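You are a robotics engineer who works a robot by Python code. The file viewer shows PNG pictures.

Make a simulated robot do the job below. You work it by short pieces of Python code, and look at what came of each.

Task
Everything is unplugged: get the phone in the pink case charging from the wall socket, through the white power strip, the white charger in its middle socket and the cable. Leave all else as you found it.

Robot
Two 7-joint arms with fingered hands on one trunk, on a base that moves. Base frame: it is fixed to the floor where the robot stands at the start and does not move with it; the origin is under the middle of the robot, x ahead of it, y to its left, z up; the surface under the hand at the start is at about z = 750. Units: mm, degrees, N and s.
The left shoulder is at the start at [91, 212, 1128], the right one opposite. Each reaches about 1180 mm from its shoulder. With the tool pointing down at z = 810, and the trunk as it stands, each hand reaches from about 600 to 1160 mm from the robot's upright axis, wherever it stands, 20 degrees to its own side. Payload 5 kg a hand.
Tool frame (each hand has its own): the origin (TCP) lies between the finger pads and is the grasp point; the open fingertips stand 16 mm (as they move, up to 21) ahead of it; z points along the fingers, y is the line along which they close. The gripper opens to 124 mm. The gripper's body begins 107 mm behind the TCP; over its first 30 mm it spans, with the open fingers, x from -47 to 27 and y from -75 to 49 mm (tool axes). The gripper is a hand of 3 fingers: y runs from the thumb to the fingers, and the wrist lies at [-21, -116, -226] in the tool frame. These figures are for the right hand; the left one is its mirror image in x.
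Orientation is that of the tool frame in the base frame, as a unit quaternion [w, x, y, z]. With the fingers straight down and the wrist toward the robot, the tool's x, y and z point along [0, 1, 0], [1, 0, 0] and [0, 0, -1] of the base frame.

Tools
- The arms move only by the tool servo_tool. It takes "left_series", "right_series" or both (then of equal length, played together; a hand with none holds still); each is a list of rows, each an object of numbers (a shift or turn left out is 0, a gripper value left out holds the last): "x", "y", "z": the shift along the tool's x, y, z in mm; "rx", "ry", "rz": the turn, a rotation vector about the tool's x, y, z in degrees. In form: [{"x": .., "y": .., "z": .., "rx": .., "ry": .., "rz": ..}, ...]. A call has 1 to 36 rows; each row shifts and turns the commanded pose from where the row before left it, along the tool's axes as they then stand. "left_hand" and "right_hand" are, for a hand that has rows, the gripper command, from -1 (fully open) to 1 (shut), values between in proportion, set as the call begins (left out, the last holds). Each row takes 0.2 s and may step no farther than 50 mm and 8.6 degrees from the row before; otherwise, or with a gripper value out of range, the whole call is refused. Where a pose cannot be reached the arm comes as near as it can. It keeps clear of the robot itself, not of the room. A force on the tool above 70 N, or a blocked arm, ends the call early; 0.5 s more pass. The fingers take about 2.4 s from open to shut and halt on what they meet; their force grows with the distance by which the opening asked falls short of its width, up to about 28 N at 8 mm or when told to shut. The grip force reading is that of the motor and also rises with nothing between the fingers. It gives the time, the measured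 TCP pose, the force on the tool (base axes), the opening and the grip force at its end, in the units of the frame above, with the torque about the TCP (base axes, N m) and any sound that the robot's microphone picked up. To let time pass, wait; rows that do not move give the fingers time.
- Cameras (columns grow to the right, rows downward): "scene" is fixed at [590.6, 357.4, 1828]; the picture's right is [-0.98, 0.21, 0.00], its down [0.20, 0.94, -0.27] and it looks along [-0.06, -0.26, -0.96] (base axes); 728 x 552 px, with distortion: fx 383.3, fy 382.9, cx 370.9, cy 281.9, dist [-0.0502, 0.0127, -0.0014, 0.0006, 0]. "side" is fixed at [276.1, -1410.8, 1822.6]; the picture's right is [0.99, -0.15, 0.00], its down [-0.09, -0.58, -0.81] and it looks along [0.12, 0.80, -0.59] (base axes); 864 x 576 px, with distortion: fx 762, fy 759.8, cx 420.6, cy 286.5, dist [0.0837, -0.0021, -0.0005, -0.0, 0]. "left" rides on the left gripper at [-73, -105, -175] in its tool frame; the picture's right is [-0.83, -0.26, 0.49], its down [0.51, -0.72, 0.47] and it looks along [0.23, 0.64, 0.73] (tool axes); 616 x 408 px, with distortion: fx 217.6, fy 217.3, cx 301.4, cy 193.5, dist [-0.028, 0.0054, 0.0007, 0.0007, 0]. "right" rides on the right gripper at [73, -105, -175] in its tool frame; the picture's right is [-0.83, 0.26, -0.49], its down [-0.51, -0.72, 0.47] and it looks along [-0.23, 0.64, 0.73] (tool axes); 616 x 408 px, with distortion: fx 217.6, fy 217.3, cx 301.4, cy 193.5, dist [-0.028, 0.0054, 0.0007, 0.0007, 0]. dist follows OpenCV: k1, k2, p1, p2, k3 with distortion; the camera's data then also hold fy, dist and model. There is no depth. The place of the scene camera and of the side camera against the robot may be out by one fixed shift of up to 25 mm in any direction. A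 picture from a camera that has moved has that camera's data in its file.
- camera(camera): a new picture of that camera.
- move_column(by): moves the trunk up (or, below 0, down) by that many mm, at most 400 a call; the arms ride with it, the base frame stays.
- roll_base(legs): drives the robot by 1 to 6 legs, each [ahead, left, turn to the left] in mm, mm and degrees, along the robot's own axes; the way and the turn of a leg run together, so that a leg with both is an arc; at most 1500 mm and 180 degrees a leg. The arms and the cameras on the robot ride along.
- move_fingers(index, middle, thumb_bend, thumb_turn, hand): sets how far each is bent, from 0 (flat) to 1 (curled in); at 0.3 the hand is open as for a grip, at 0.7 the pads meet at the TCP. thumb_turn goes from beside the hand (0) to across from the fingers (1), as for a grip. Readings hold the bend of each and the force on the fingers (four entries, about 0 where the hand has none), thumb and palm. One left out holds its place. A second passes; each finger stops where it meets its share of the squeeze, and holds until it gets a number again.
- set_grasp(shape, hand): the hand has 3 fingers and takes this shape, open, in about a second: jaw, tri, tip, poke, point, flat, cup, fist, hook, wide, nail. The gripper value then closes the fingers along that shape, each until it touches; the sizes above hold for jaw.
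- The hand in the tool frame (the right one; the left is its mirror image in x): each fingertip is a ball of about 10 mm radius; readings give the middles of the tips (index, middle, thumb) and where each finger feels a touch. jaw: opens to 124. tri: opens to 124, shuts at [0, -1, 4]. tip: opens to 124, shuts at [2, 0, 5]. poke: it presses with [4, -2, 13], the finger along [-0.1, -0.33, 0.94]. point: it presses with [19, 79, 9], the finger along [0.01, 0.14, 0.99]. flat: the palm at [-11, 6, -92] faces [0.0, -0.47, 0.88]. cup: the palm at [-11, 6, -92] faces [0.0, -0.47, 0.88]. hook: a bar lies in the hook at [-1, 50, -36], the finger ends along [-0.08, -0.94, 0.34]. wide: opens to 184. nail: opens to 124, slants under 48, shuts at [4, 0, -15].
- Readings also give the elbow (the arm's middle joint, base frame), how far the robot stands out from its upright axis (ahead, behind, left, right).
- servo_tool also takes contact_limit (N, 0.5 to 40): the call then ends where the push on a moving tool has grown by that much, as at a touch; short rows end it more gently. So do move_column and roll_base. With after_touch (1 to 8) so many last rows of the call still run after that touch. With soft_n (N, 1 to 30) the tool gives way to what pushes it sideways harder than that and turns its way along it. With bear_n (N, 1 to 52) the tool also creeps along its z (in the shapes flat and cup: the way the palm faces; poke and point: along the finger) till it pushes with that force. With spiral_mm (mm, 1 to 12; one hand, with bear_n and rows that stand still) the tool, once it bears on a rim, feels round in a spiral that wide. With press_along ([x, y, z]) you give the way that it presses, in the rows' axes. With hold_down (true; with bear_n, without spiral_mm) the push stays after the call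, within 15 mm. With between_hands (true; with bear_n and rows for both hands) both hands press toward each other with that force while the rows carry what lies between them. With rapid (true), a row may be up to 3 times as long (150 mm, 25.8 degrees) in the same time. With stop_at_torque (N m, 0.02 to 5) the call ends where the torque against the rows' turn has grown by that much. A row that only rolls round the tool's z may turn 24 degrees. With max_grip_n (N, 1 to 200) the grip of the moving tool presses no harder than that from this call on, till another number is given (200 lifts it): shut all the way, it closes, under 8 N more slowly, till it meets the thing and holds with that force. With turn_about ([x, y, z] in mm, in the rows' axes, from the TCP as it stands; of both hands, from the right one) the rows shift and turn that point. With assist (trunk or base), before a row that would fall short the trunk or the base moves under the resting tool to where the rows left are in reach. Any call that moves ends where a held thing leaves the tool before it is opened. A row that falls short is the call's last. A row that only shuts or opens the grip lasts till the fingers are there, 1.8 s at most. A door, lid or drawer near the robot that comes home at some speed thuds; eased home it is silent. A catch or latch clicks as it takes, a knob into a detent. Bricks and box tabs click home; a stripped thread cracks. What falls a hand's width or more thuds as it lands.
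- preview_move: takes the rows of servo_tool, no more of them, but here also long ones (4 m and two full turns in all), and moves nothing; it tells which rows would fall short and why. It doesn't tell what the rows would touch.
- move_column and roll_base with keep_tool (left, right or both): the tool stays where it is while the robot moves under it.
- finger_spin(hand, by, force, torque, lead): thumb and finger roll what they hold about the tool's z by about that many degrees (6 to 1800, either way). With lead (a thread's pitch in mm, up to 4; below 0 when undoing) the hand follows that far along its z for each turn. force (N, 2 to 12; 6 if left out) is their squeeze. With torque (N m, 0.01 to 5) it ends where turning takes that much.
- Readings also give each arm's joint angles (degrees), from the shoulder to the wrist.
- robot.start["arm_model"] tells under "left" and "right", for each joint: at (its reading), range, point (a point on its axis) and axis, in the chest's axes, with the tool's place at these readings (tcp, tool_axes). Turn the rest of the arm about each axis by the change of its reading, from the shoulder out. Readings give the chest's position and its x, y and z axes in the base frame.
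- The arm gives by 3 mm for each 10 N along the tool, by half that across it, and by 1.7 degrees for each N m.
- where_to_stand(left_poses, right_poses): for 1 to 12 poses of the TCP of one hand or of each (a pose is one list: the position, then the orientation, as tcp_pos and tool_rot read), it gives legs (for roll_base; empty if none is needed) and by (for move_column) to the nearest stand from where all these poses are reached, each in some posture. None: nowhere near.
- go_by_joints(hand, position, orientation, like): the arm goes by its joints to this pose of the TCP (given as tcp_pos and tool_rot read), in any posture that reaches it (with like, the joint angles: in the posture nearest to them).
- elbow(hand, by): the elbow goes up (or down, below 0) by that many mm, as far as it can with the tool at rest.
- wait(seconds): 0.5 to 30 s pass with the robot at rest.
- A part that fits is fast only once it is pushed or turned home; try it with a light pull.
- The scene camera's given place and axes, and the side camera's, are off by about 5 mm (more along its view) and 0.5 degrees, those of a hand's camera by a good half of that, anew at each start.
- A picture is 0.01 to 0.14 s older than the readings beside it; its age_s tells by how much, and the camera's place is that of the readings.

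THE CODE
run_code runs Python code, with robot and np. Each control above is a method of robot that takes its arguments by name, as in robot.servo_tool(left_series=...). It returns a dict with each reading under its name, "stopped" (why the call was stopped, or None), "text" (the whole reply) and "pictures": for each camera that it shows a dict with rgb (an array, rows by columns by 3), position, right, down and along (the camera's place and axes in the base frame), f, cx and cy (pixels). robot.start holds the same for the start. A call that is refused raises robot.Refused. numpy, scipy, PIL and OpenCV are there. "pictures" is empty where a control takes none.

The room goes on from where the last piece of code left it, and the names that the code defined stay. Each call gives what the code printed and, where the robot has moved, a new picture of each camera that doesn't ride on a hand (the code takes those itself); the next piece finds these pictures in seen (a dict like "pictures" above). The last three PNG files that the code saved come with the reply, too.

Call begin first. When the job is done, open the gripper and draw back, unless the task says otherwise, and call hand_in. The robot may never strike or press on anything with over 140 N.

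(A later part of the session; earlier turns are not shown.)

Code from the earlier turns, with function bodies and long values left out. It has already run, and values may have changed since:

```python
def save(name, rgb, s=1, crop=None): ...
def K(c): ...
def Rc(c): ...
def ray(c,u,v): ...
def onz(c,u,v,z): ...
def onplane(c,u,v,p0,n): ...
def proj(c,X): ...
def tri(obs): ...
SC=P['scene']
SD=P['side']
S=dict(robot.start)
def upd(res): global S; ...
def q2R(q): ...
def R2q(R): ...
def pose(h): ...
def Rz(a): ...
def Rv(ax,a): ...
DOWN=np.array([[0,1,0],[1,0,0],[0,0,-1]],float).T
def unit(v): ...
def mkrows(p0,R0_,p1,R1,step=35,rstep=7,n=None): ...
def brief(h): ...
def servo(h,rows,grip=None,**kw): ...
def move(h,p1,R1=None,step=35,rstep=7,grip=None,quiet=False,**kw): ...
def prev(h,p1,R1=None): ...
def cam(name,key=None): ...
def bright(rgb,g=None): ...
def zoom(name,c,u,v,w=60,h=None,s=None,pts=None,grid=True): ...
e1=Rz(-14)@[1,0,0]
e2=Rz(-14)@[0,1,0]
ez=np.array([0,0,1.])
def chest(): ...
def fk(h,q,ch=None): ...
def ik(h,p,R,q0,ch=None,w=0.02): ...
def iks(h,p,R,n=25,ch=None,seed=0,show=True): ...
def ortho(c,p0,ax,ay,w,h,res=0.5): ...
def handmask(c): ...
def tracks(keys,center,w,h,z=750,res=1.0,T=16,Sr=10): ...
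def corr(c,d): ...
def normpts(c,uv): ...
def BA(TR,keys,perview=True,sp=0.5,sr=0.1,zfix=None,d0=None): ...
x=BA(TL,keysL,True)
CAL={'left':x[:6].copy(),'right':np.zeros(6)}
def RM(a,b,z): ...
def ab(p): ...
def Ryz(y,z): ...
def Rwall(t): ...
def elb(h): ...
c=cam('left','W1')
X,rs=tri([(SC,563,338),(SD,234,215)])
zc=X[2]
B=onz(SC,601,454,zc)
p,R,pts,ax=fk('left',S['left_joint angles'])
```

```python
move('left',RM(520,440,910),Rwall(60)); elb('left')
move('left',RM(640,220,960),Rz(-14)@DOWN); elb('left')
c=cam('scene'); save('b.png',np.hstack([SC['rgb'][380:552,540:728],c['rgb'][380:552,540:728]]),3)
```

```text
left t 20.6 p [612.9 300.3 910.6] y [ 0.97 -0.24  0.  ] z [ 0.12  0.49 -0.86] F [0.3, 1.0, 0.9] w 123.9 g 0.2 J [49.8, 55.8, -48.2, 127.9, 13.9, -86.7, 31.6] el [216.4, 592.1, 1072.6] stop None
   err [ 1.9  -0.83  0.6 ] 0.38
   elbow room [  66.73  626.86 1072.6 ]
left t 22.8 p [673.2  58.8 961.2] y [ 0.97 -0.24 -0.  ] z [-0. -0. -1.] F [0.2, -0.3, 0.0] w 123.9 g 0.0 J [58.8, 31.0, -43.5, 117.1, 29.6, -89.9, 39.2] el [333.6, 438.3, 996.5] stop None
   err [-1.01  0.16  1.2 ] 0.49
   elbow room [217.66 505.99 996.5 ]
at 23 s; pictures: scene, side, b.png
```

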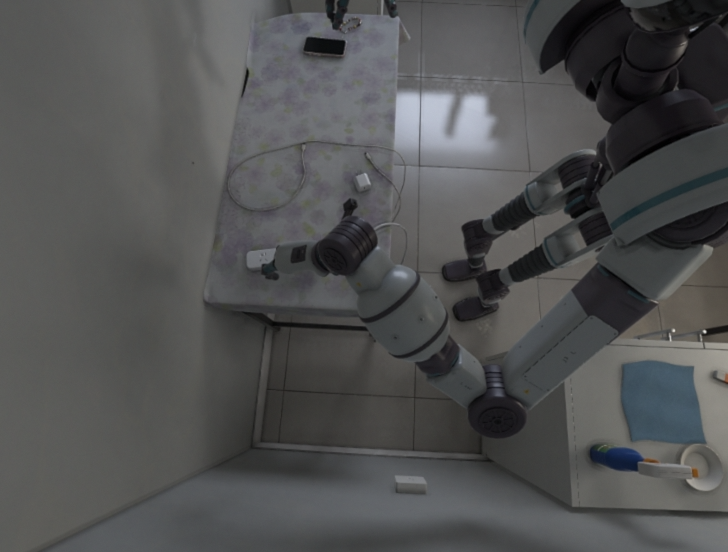

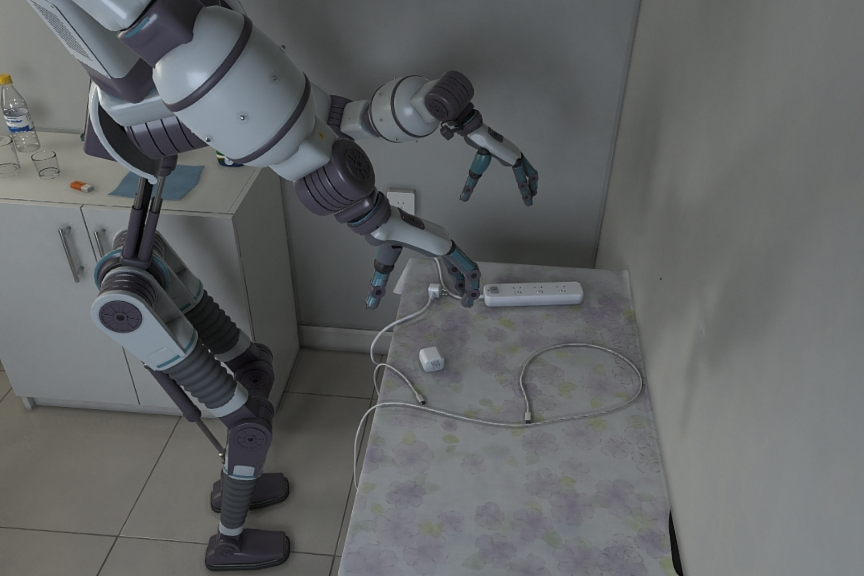

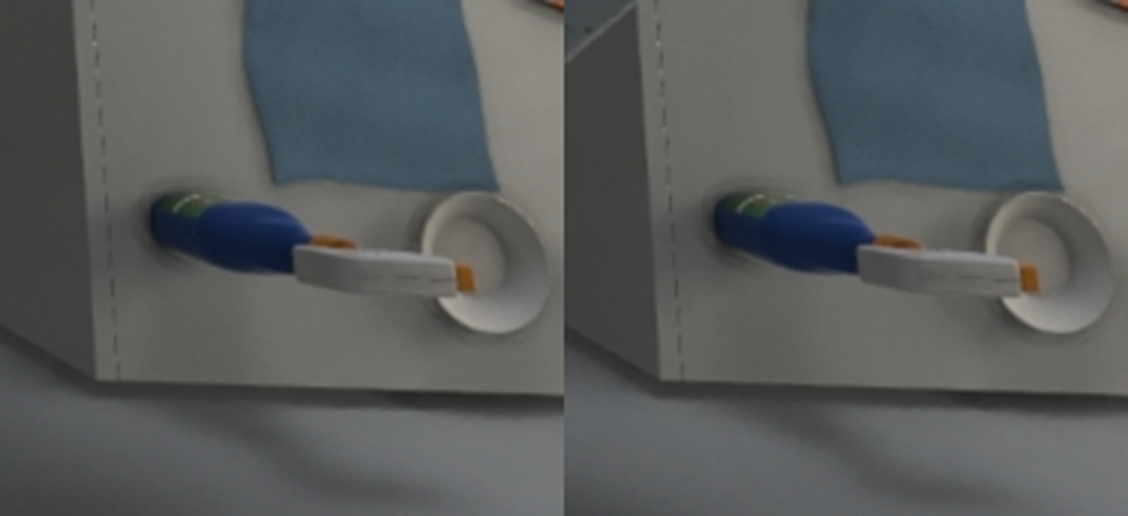

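```python
res=upd(robot.roll_base(legs=[[0,-150,0]])); print(S['robot x, y, heading'],S['stopped'],S['stands out'],S['chest position'])
brief('left');brief('right')
move('left',RM(700,250,1000),Rz(-14)@DOWN); elb('left')
o=iks('right',RM(600,-260,900),Rz(-14)@DOWN,n=12)
```

```text
[-0.4, -147.0, -0.1] None [773.0, 260.0, 527.0, 633.0] [31.1, -150.8, 1318.0]
left t 24.6 p [672.5 -91.  959.8] y [ 0.97 -0.24 -0.  ] z [-0.  0. -1.] F [1.1, -0.6, 0.4] w 123.9 g 0.1 J [58.7, 31.0, -43.5, 117.2, 29.5, -89.9, 39.2] el [336.4, 288.9, 1000.2] stop None
right t 24.6 p [ 408.9 -645.1 1114.8] y [ 1. -0.  0.] z [ 0.  0. -1.] F [0.2, -0.5, 0.2] w 123.9 g 0.1 J [31.6, 142.7, -46.4, 139.1, 53.1, -4.9, 70.5] el [-0.1, -670.4, 1674.8] stop None
left t 26.4 p [ 741.    75.5 1000.4] y [ 0.97 -0.24 -0.  ] z [-0.   -0.01 -1.  ] F [-0.2, 0.5, 0.6] w 123.9 g 0.1 J [60.4, 42.7, -33.6, 109.0, 44.2, -81.9, 25.7] el [309.6, 371.7, 1053.0] stop None
   err [1.31 2.27 0.4 ] 0.46
   elbow room [ 210.48  435.56 1053.  ]
9 margin 6 [  65.   67.  -71.  138. -155.   83.  -94.] el [ 212. -788. 1165.] wr [ 402. -390. 1126.]
8 margin 6 [  85.   68.  -93.  138. -154.   80.  -87.] el [ 241. -792. 1220.] wr [ 402. -390. 1126.]
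7 margin 6 [  51.   64.  -55.  138. -156.   86. -100.] el [ 189. -778. 1120.] wr [ 402. -390. 1126.]
1 margin 6 [ 83.  68. -91. 138.  26. -80.  93.] el [ 238. -792. 1215.] wr [ 402. -390. 1126.]
10 margin 6 [ 19. -10.   9. 138. -10. -98.  -4.] el [  80. -286.  839.] wr [ 402. -390. 1125.]
4 margin 6 [-39. 140.  18. 138.  24. -60. 135.] el [ 386. -662. 1475.] wr [ 402. -390. 1126.]
11 margin 6 [ 43.  61. -46. 138.  22. -88.  75.] el [ 173. -768. 1088.] wr [ 402. -390. 1126.]
0 margin 4 [-38. 143.  15. 138.  23. -59. 139.] el [ 396. -641. 1491.] wr [ 402. -390. 1126.]
at 26 s; pictures: scene, side
```

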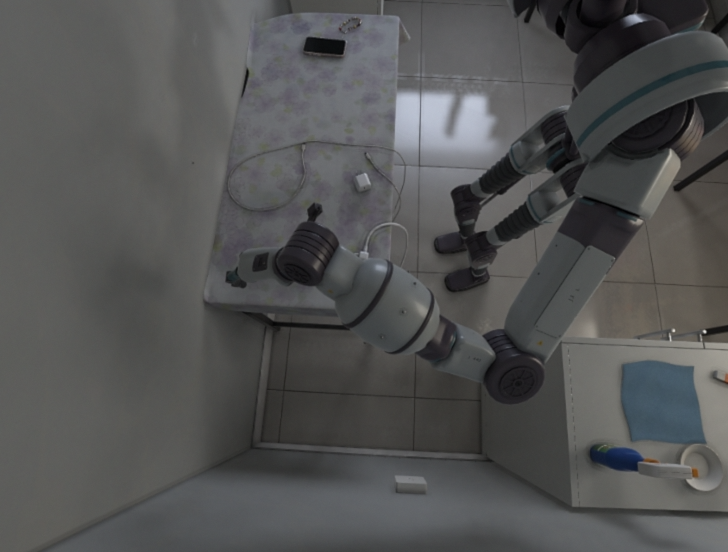

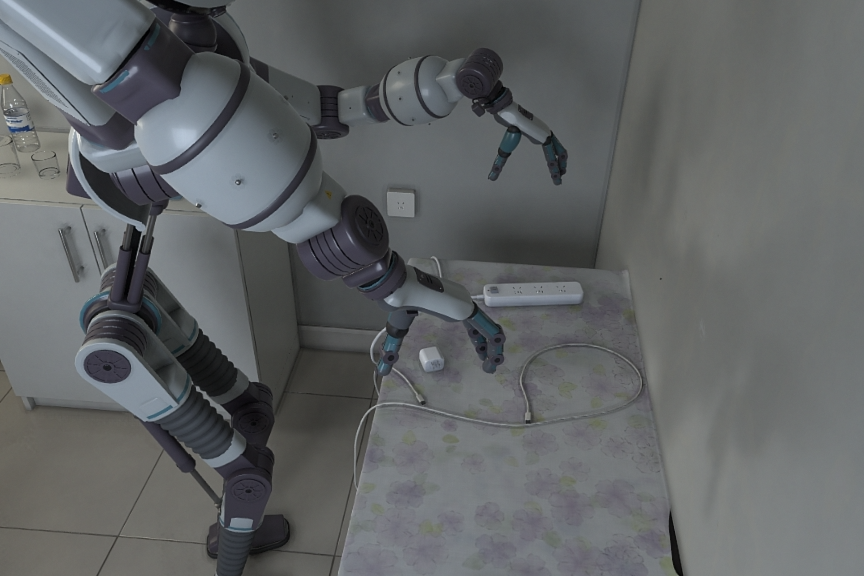

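```python
def goj(h,p,R,like=None):
    kw={} if like is None else {'like':[float(v) for v in like]}
    res=upd(robot.go_by_joints(hand=h,position=[float(v) for v in p],orientation=R2q(R),**kw)); brief(h); return res
goj('right',RM(720,-650,1000),Rz(-20)@DOWN,[60,55,-60,120,22,-85,70])
move('right',RM(680,-760,840),Rz(-14)@DOWN)
c=cam('right','R1'); save('r1.png',c['rgb'],2)
```

```text
right t 29.4 p [ 541.3 -805.3  999.5] y [ 0.94 -0.34  0.  ] z [ 0.  0. -1.] F [0.0, 0.5, -0.2] w 123.9 g 0.1 J [64.6, 102.4, -63.8, 112.1, 62.9, -40.7, 48.5] el [8.9, -834.3, 1374.7] stop None
right t 31.1 p [ 474.2 -900.7  840.9] y [ 0.97 -0.25 -0.  ] z [-0. -0. -1.] F [-0.7, -0.4, 0.5] w 124.0 g 0.1 J [55.5, 100.1, -77.0, 97.4, 66.2, -14.0, 36.2] el [26.4, -837.8, 1357.5] stop None
   err [-1.74  1.23  0.9 ] 0.34
at 31 s; pictures: scene, side, r1.png
```

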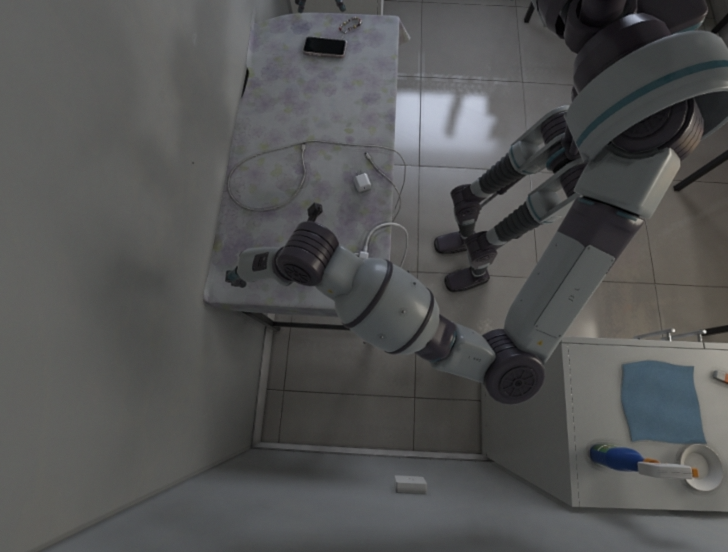

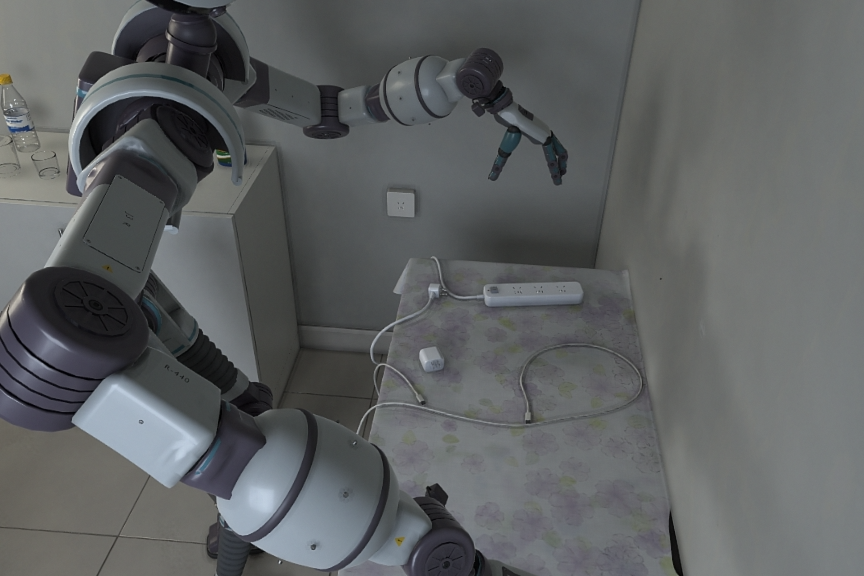

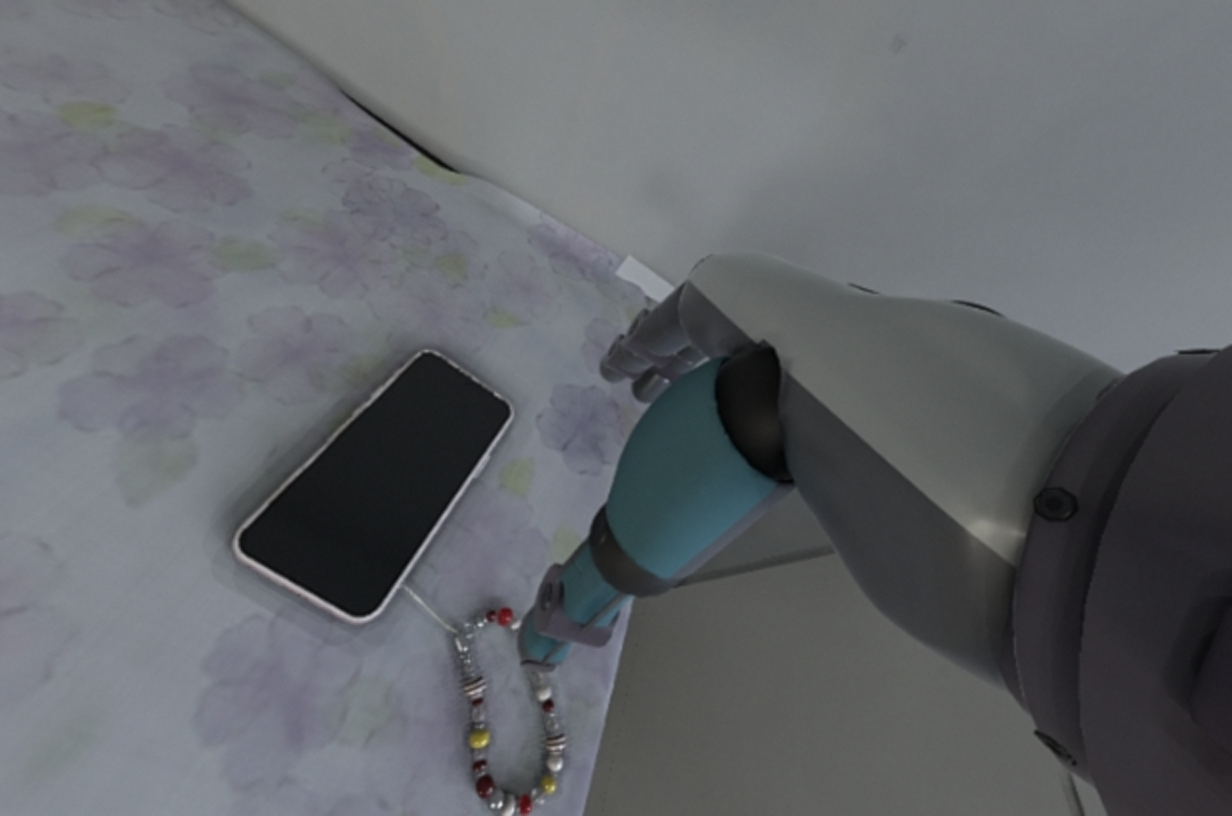

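```python
def Rt(yaw,t): # t>0: fingers point forward/down, t<0: back toward the robot
    return Rz(yaw)@Rv([0,1,0],-t)@DOWN
move('right',RM(670,-745,835),Rt(-14,40))
c=cam('right','R2'); save('r1.png',c['rgb'],2)
u,v=proj(corr(c,CAL['right']),RM(598,-660,756)); zoom('z1.png',c,u,v,60)
```

```text
right t 34.0 p [ 469.7 -885.5  834.2] y [ 0.74 -0.19  0.65] z [ 0.63 -0.15 -0.76] F [0.1, -0.2, -0.3] w 123.9 g 0.0 J [117.8, 104.8, -148.0, 99.7, -77.7, -38.1, 162.3] el [-47.1, -829.2, 1266.0] stop None
   err [-0.17 -0.54 -0.8 ] 0.3
z1.png origin 77 267 scale 8
at 34 s; pictures: scene, side, r1.png, z1.png
```

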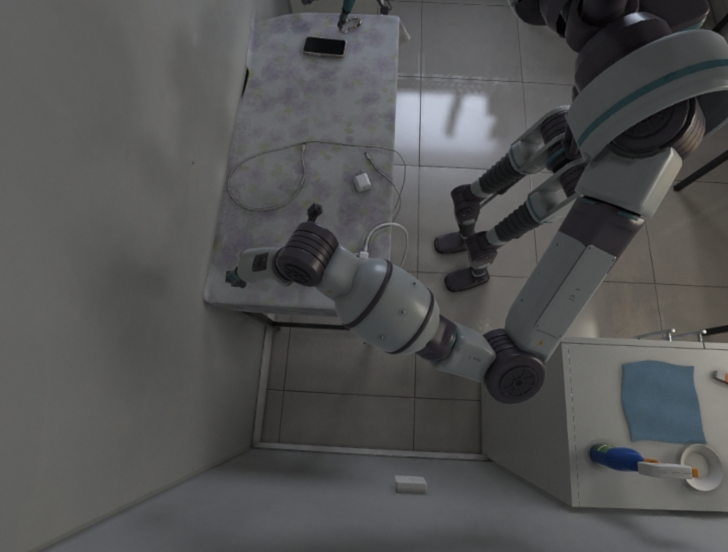

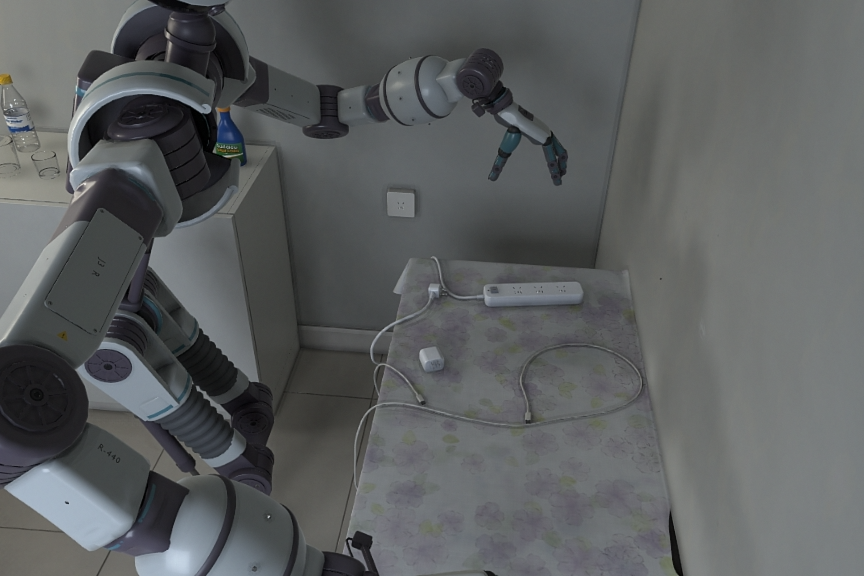

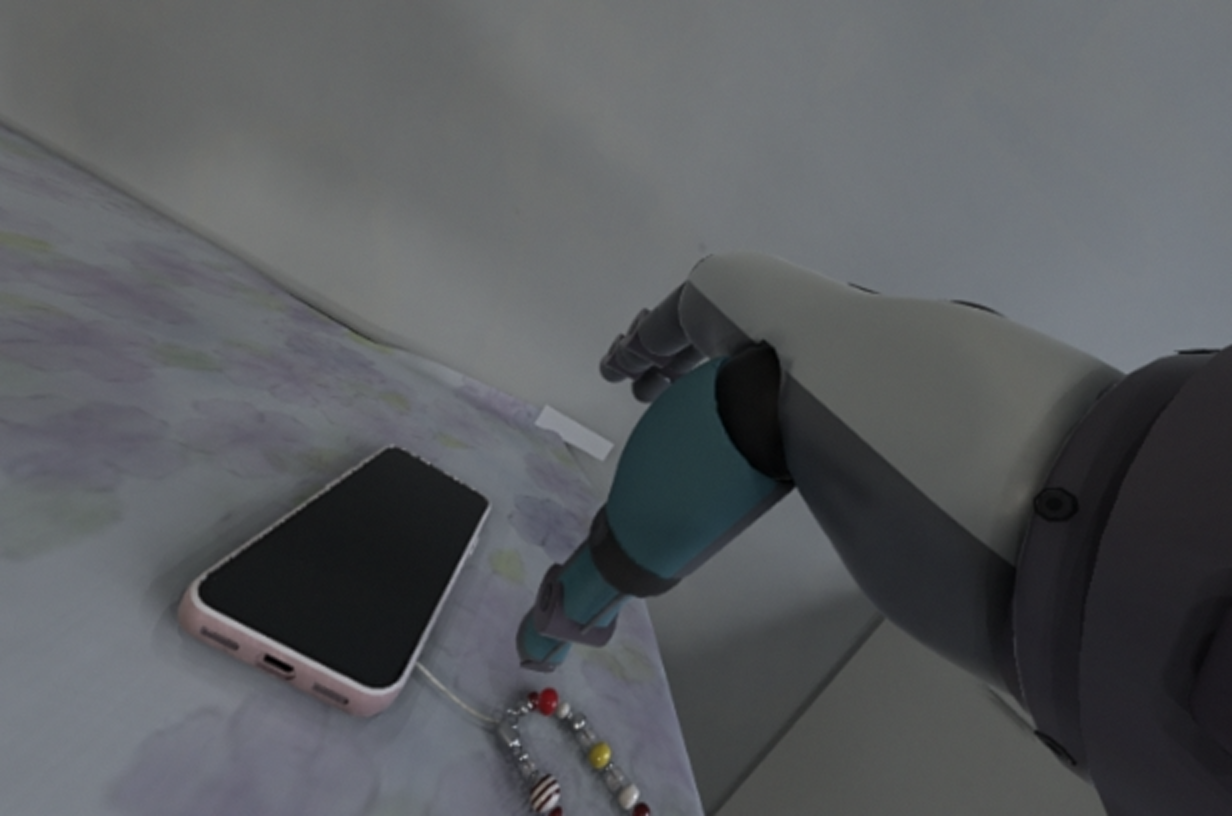

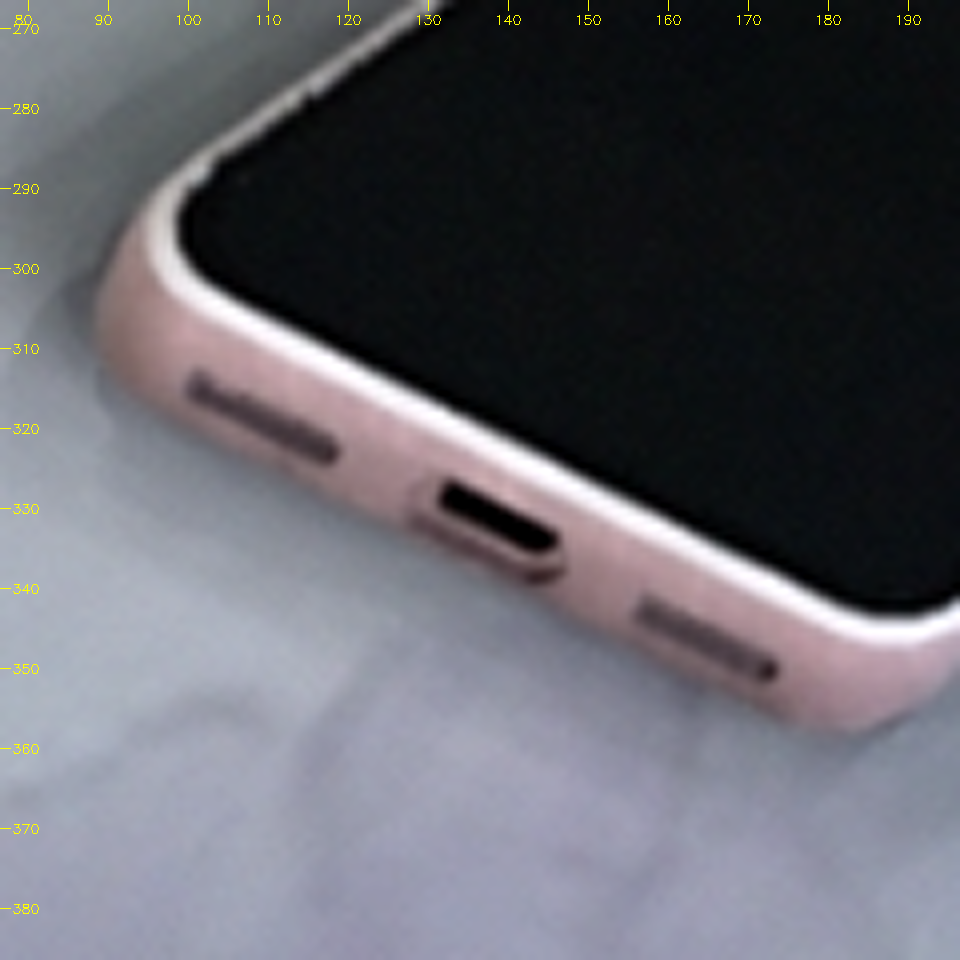

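```python
move('right',RM(690,-720,900),Rt(-14,25))
c=cam('right','R3')
goj('right',RM(720,-650,960),Rt(-14,0),[55,45,-50,115,25,-85,55])
res=upd(robot.elbow(hand='right',by=-200)); brief('right')
```

```text
right t 35.0 p [ 497.4 -864.3  901. ] y [ 0.88 -0.22  0.42] z [ 0.4  -0.11 -0.91] F [0.1, 0.8, 0.2] w 124.0 g 0.1 J [93.6, 106.3, -112.3, 109.0, -31.9, -18.6, 123.0] el [-51.0, -827.7, 1326.7] stop None
   err [2.08 1.24 1.  ] 0.73
right t 38.3 p [ 540.4 -805.4  959.4] y [ 0.97 -0.25  0.  ] z [ 0.   -0.01 -1.  ] F [-0.8, 0.3, -0.2] w 124.0 g 0.0 J [63.9, 100.9, -67.0, 110.0, 63.1, -35.0, 42.8] el [20.2, -837.5, 1364.7] stop None
right t 43.3 p [ 540.7 -805.6  959.3] y [ 0.97 -0.24 -0.  ] z [-0. -0. -1.] F [-0.1, 0.2, 0.3] w 124.0 g 0.1 J [164.4, 111.9, -144.0, 109.9, 58.9, -59.9, 23.3] el [-17.4, -809.0, 1162.5] stop None
at 43 s; pictures: scene, side
```

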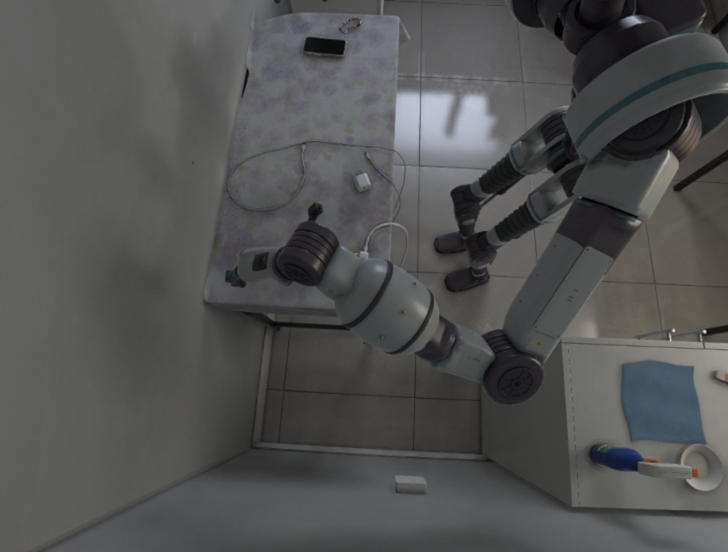

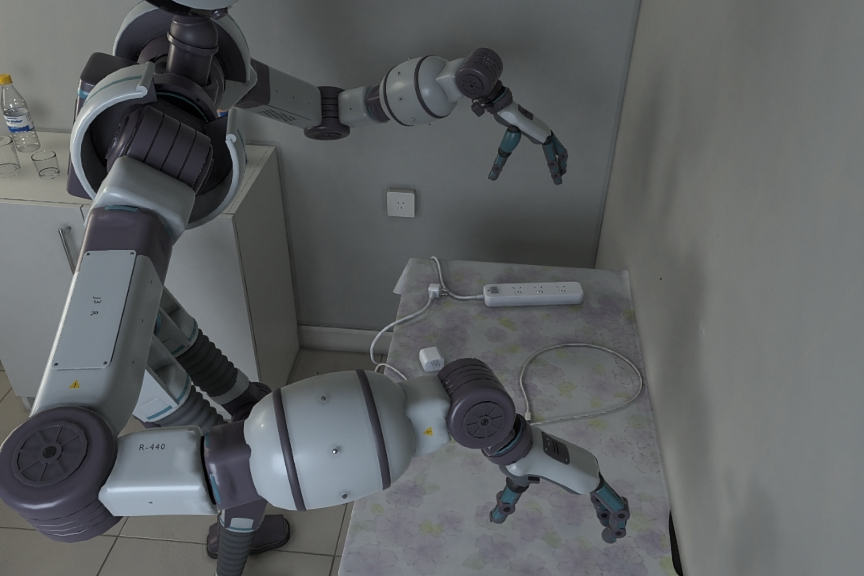

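```python
pt=RM(720,-500,960); Rr=Rt(-14,0)
q,e=ik('right',pt,Rr,[50,50,-45,115,35,-80,45]); print(q,e,fk('right',q)[2][3])
try:
    goj('right',pt,Rr,q)
except robot.Refused as ex: print(ex)
```

```text
[ 12.44  57.    13.53 120.98  42.81 -78.28  32.57] 0.01157731929710214 [  52.99 -766.24 1053.29]
right t 52.6 p [ 577.7 -658.6  959.5] y [ 0.97 -0.24  0.  ] z [ 0.  0. -1.] F [-1.0, 0.5, 0.2] w 124.0 g 0.0 J [12.3, 56.9, 13.1, 120.7, 42.6, -77.7, 32.3] el [47.5, -765.3, 1056.7] stop None
at 53 s; pictures: scene, side
```

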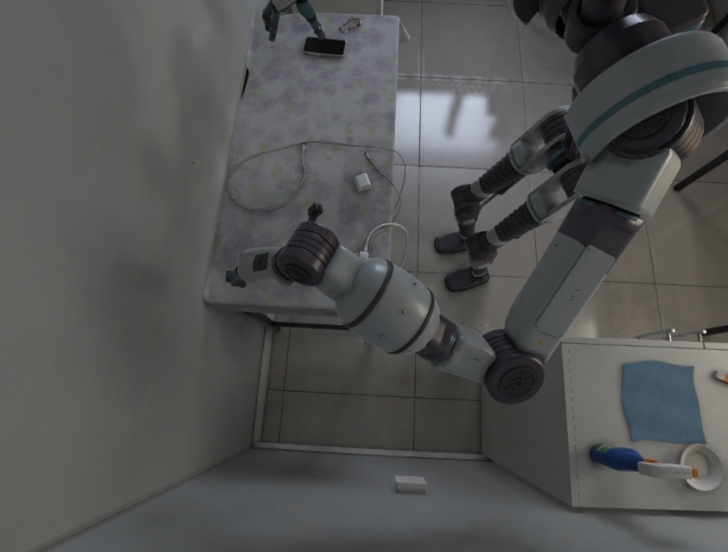

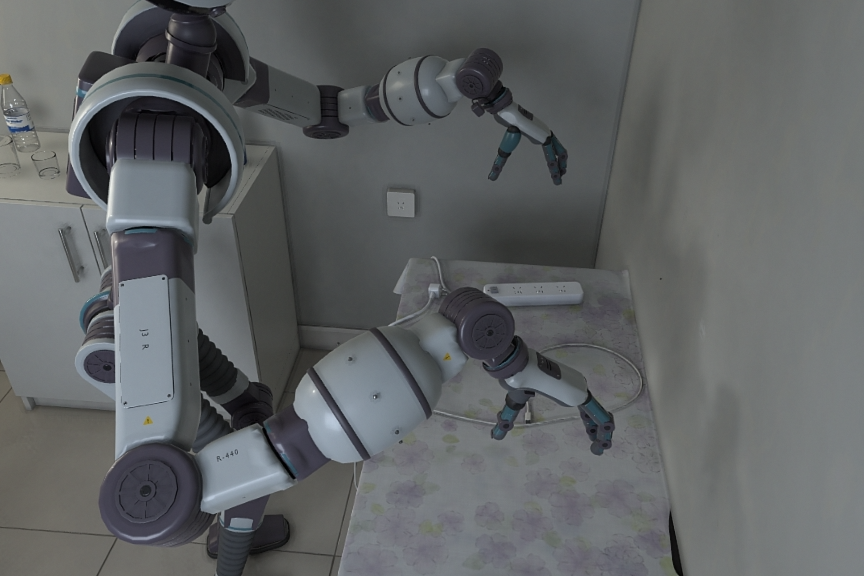

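```python
print(ab([436,-350,755]),ab([626,-429,755]))
move('right',RM(760,-380,830),Rt(-14,0)); c=cam('right','R4'); save('r1.png',c['rgb'],2)
move('right',RM(600,-310,830),Rt(-14,0)); c=cam('right','R5'); save('r2.png',c['rgb'],2)
move('right',RM(590,-240,840),Rt(20,0)); c=cam('right','R6'); save('r3.png',c['rgb'],2)
```

```text
[ 507.72 -234.13  755.  ] [ 711.19 -264.81  755.  ]
right t 54.4 p [ 643.7 -553.2  830.9] y [ 0.97 -0.24 -0.  ] z [-0. -0. -1.] F [-0.4, 0.9, -0.1] w 124.0 g 0.1 J [25.3, 44.3, -9.7, 112.3, 24.4, -74.9, 37.2] el [116.3, -688.6, 971.7] stop None
   err [-1.79 -0.63  0.9 ] 0.24
right t 56.0 p [ 507.8 -445.8  831. ] y [ 0.97 -0.25 -0.  ] z [-0. -0. -1.] F [-0.1, 0.4, -0.3] w 124.0 g 0.0 J [11.2, 41.2, -11.3, 133.1, 12.2, -83.2, 47.3] el [31.1, -668.8, 949.3] stop None
   err [0.62 0.14 1.  ] 0.4
right t 57.4 p [ 515.4 -375.6  835.5] y [0.94 0.34 0.  ] z [ 0.  0. -1.] F [0.0, -0.3, -0.3] w 124.0 g 0.0 J [18.5, 49.0, -19.6, 131.4, 31.5, -68.9, 23.9] el [76.9, -713.7, 987.7] stop None
   err [ 0.99  0.   -4.5 ] 0.2
at 57 s; pictures: scene, side, r1.png, r2.png, r3.png
```

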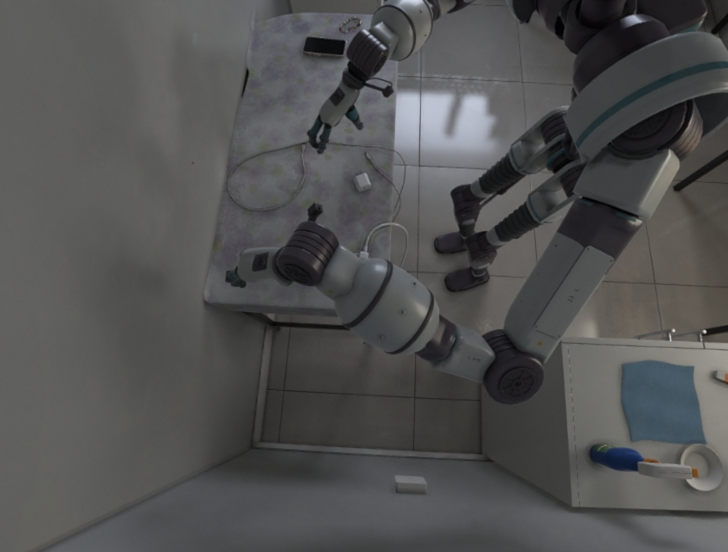

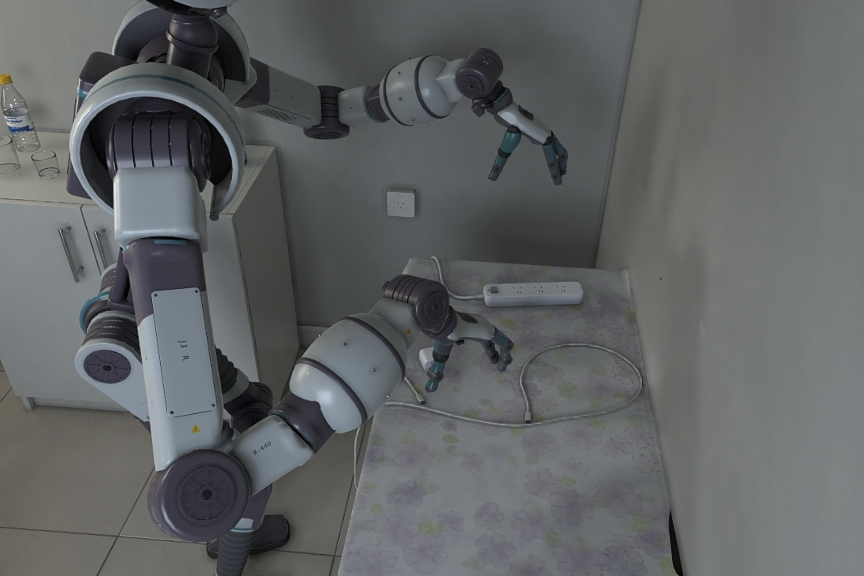

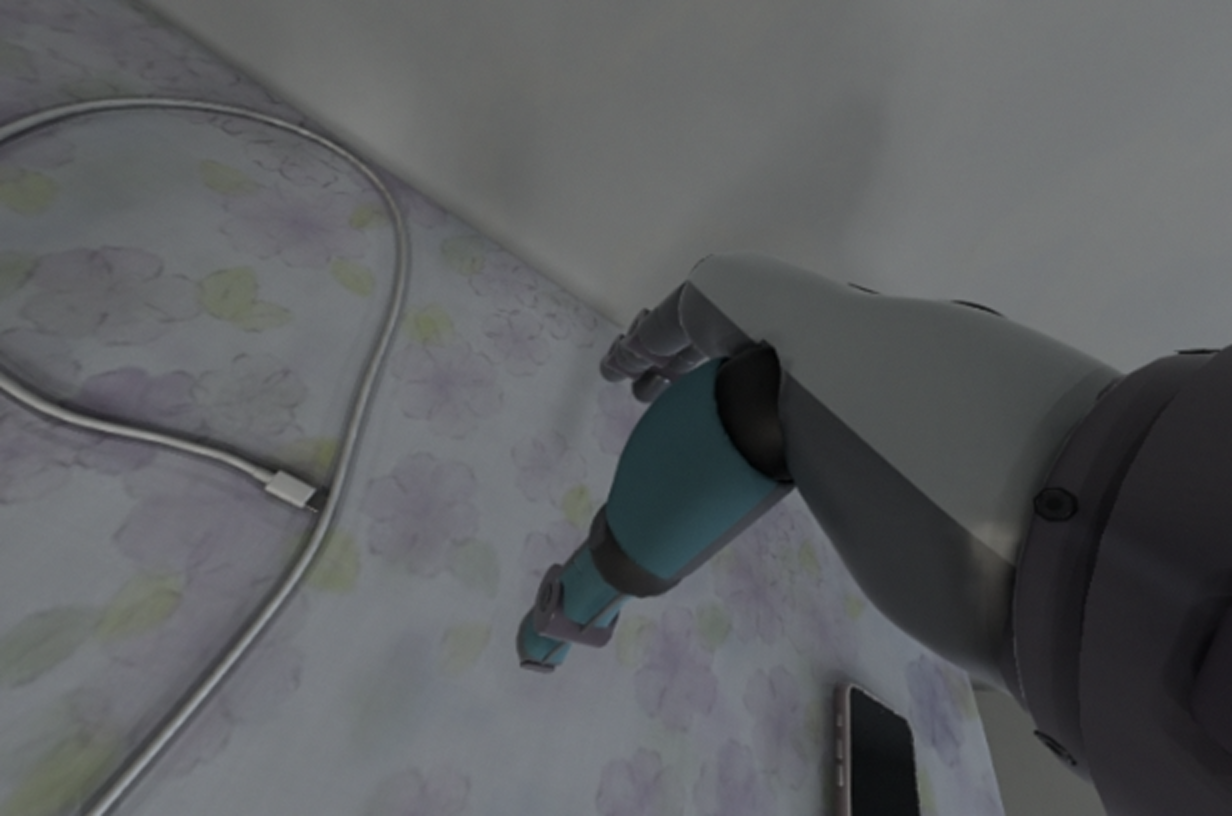

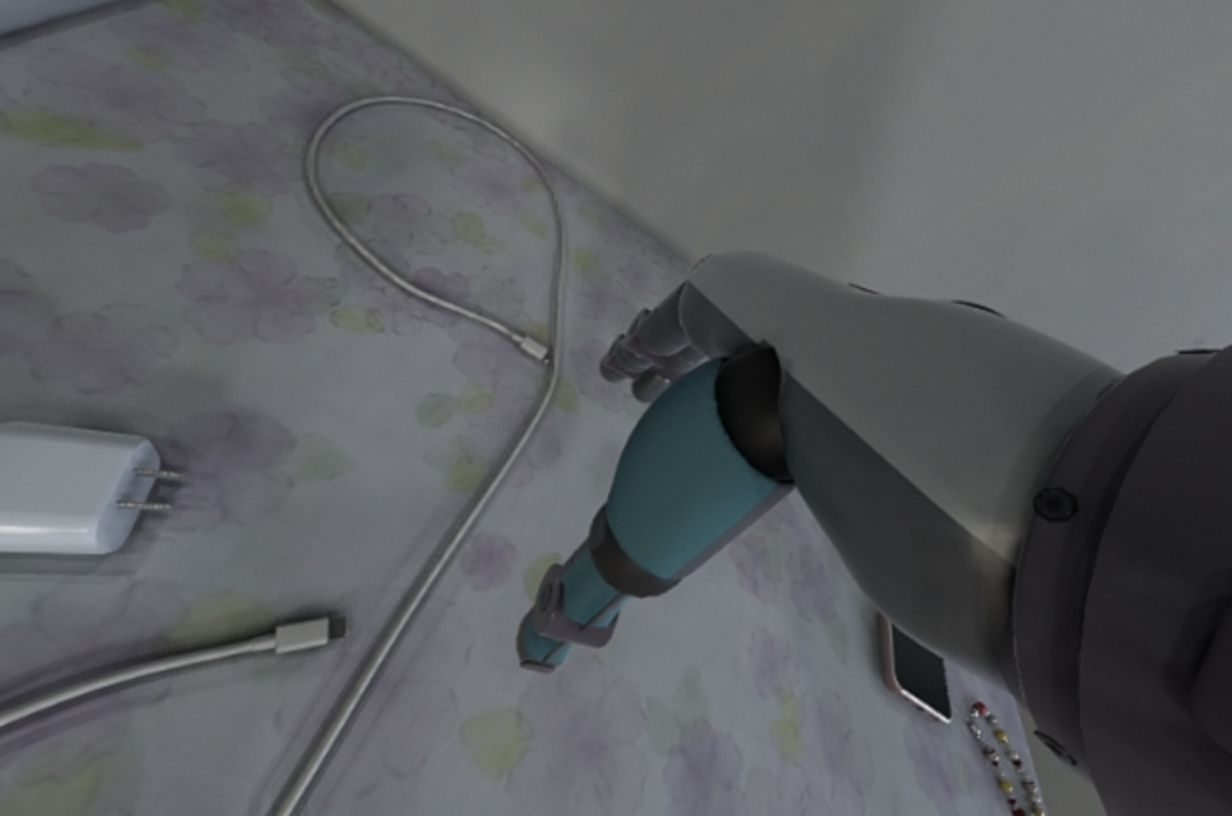

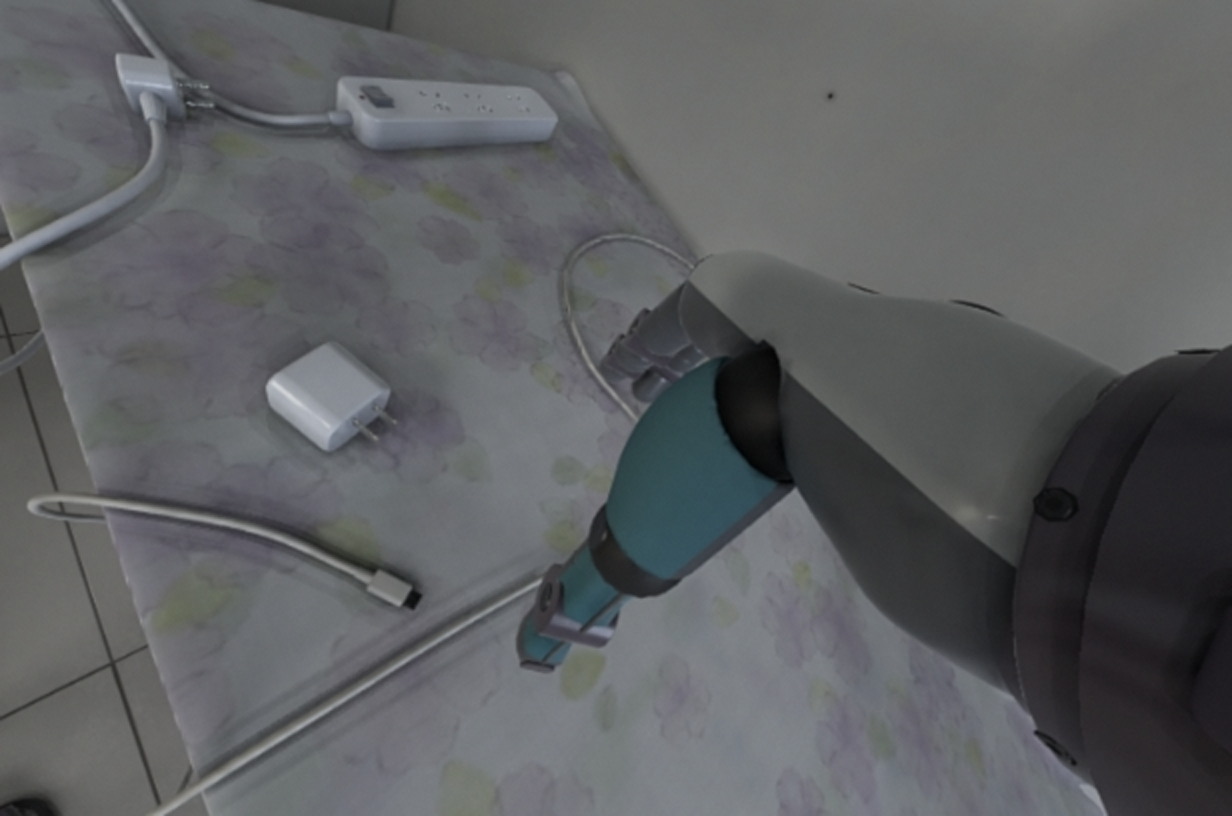

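```python
move('right',RM(610,-170,840),Rt(20,-20)); c=cam('right','R7')
move('right',RM(640,-120,830),Rt(45,0)); c=cam('right','R8')
move('right',RM(620,40,830),Rt(20,0)); c=cam('right','R9'); save('r1.png',c['rgb'],2)
move('right',RM(700,-20,830),Rt(0,0)); c=cam('right','R10'); save('r2.png',c['rgb'],2)
move('right',RM(680,-170,850),Rz(-14)@Rv([1,0,0],-25)@DOWN); c=cam('right','R11'); save('r3.png',c['rgb'],2)
```

```text
right t 58.5 p [ 550.9 -313.1  842.8] y [ 0.88  0.33 -0.35] z [-0.32 -0.12 -0.94] F [-0.6, -0.2, 0.5] w 124.0 g 0.1 J [41.1, 36.4, -32.6, 119.8, 38.2, -97.0, 24.2] el [223.1, -627.9, 951.5] stop None
   err [ 0.15 -0.58  2.8 ] 0.48
right t 60.0 p [ 592.2 -271.4  830.9] y [0.71 0.7  0.01] z [ 0.    0.01 -1.  ] F [-1.1, -0.8, 0.1] w 124.0 g 0.1 J [37.3, 39.0, -32.2, 117.8, 45.0, -69.3, -1.3] el [194.5, -648.6, 956.0] stop None
   err [ 0.24 -0.13  0.9 ] 0.45
right t 61.7 p [ 612.2 -111.5  829.6] y [0.94 0.34 0.  ] z [ 0. -0. -1.] F [0.6, 0.6, 0.9] w 124.0 g 0.0 J [40.1, 16.5, -40.7, 114.6, 10.8, -84.2, 26.9] el [240.1, -475.6, 885.6] stop None
   err [ 0.94 -0.32 -0.4 ] 0.12
right t 63.0 p [ 673.9 -186.4  831. ] y [ 1.    0.   -0.01] z [-0.01  0.   -1.  ] F [-0.4, -0.1, 0.6] w 124.0 g 0.0 J [40.8, 15.9, -34.2, 109.7, 4.0, -87.7, 36.8] el [243.9, -470.8, 885.5] stop None
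   err [-0.47  2.35  1.  ] 0.48
right t 64.7 p [ 617.8 -330.1  849.8] y [ 0.97 -0.24  0.  ] z [-0.1  -0.41 -0.91] F [-0.5, 0.0, -0.4] w 124.0 g 0.1 J [41.0, 23.6, -38.8, 115.9, -12.5, -109.1, 36.6] el [237.7, -532.4, 906.1] stop None
   err [-0.87 -0.64 -0.2 ] 0.29
at 65 s; pictures: scene, side, r1.png, r2.png, r3.png
```

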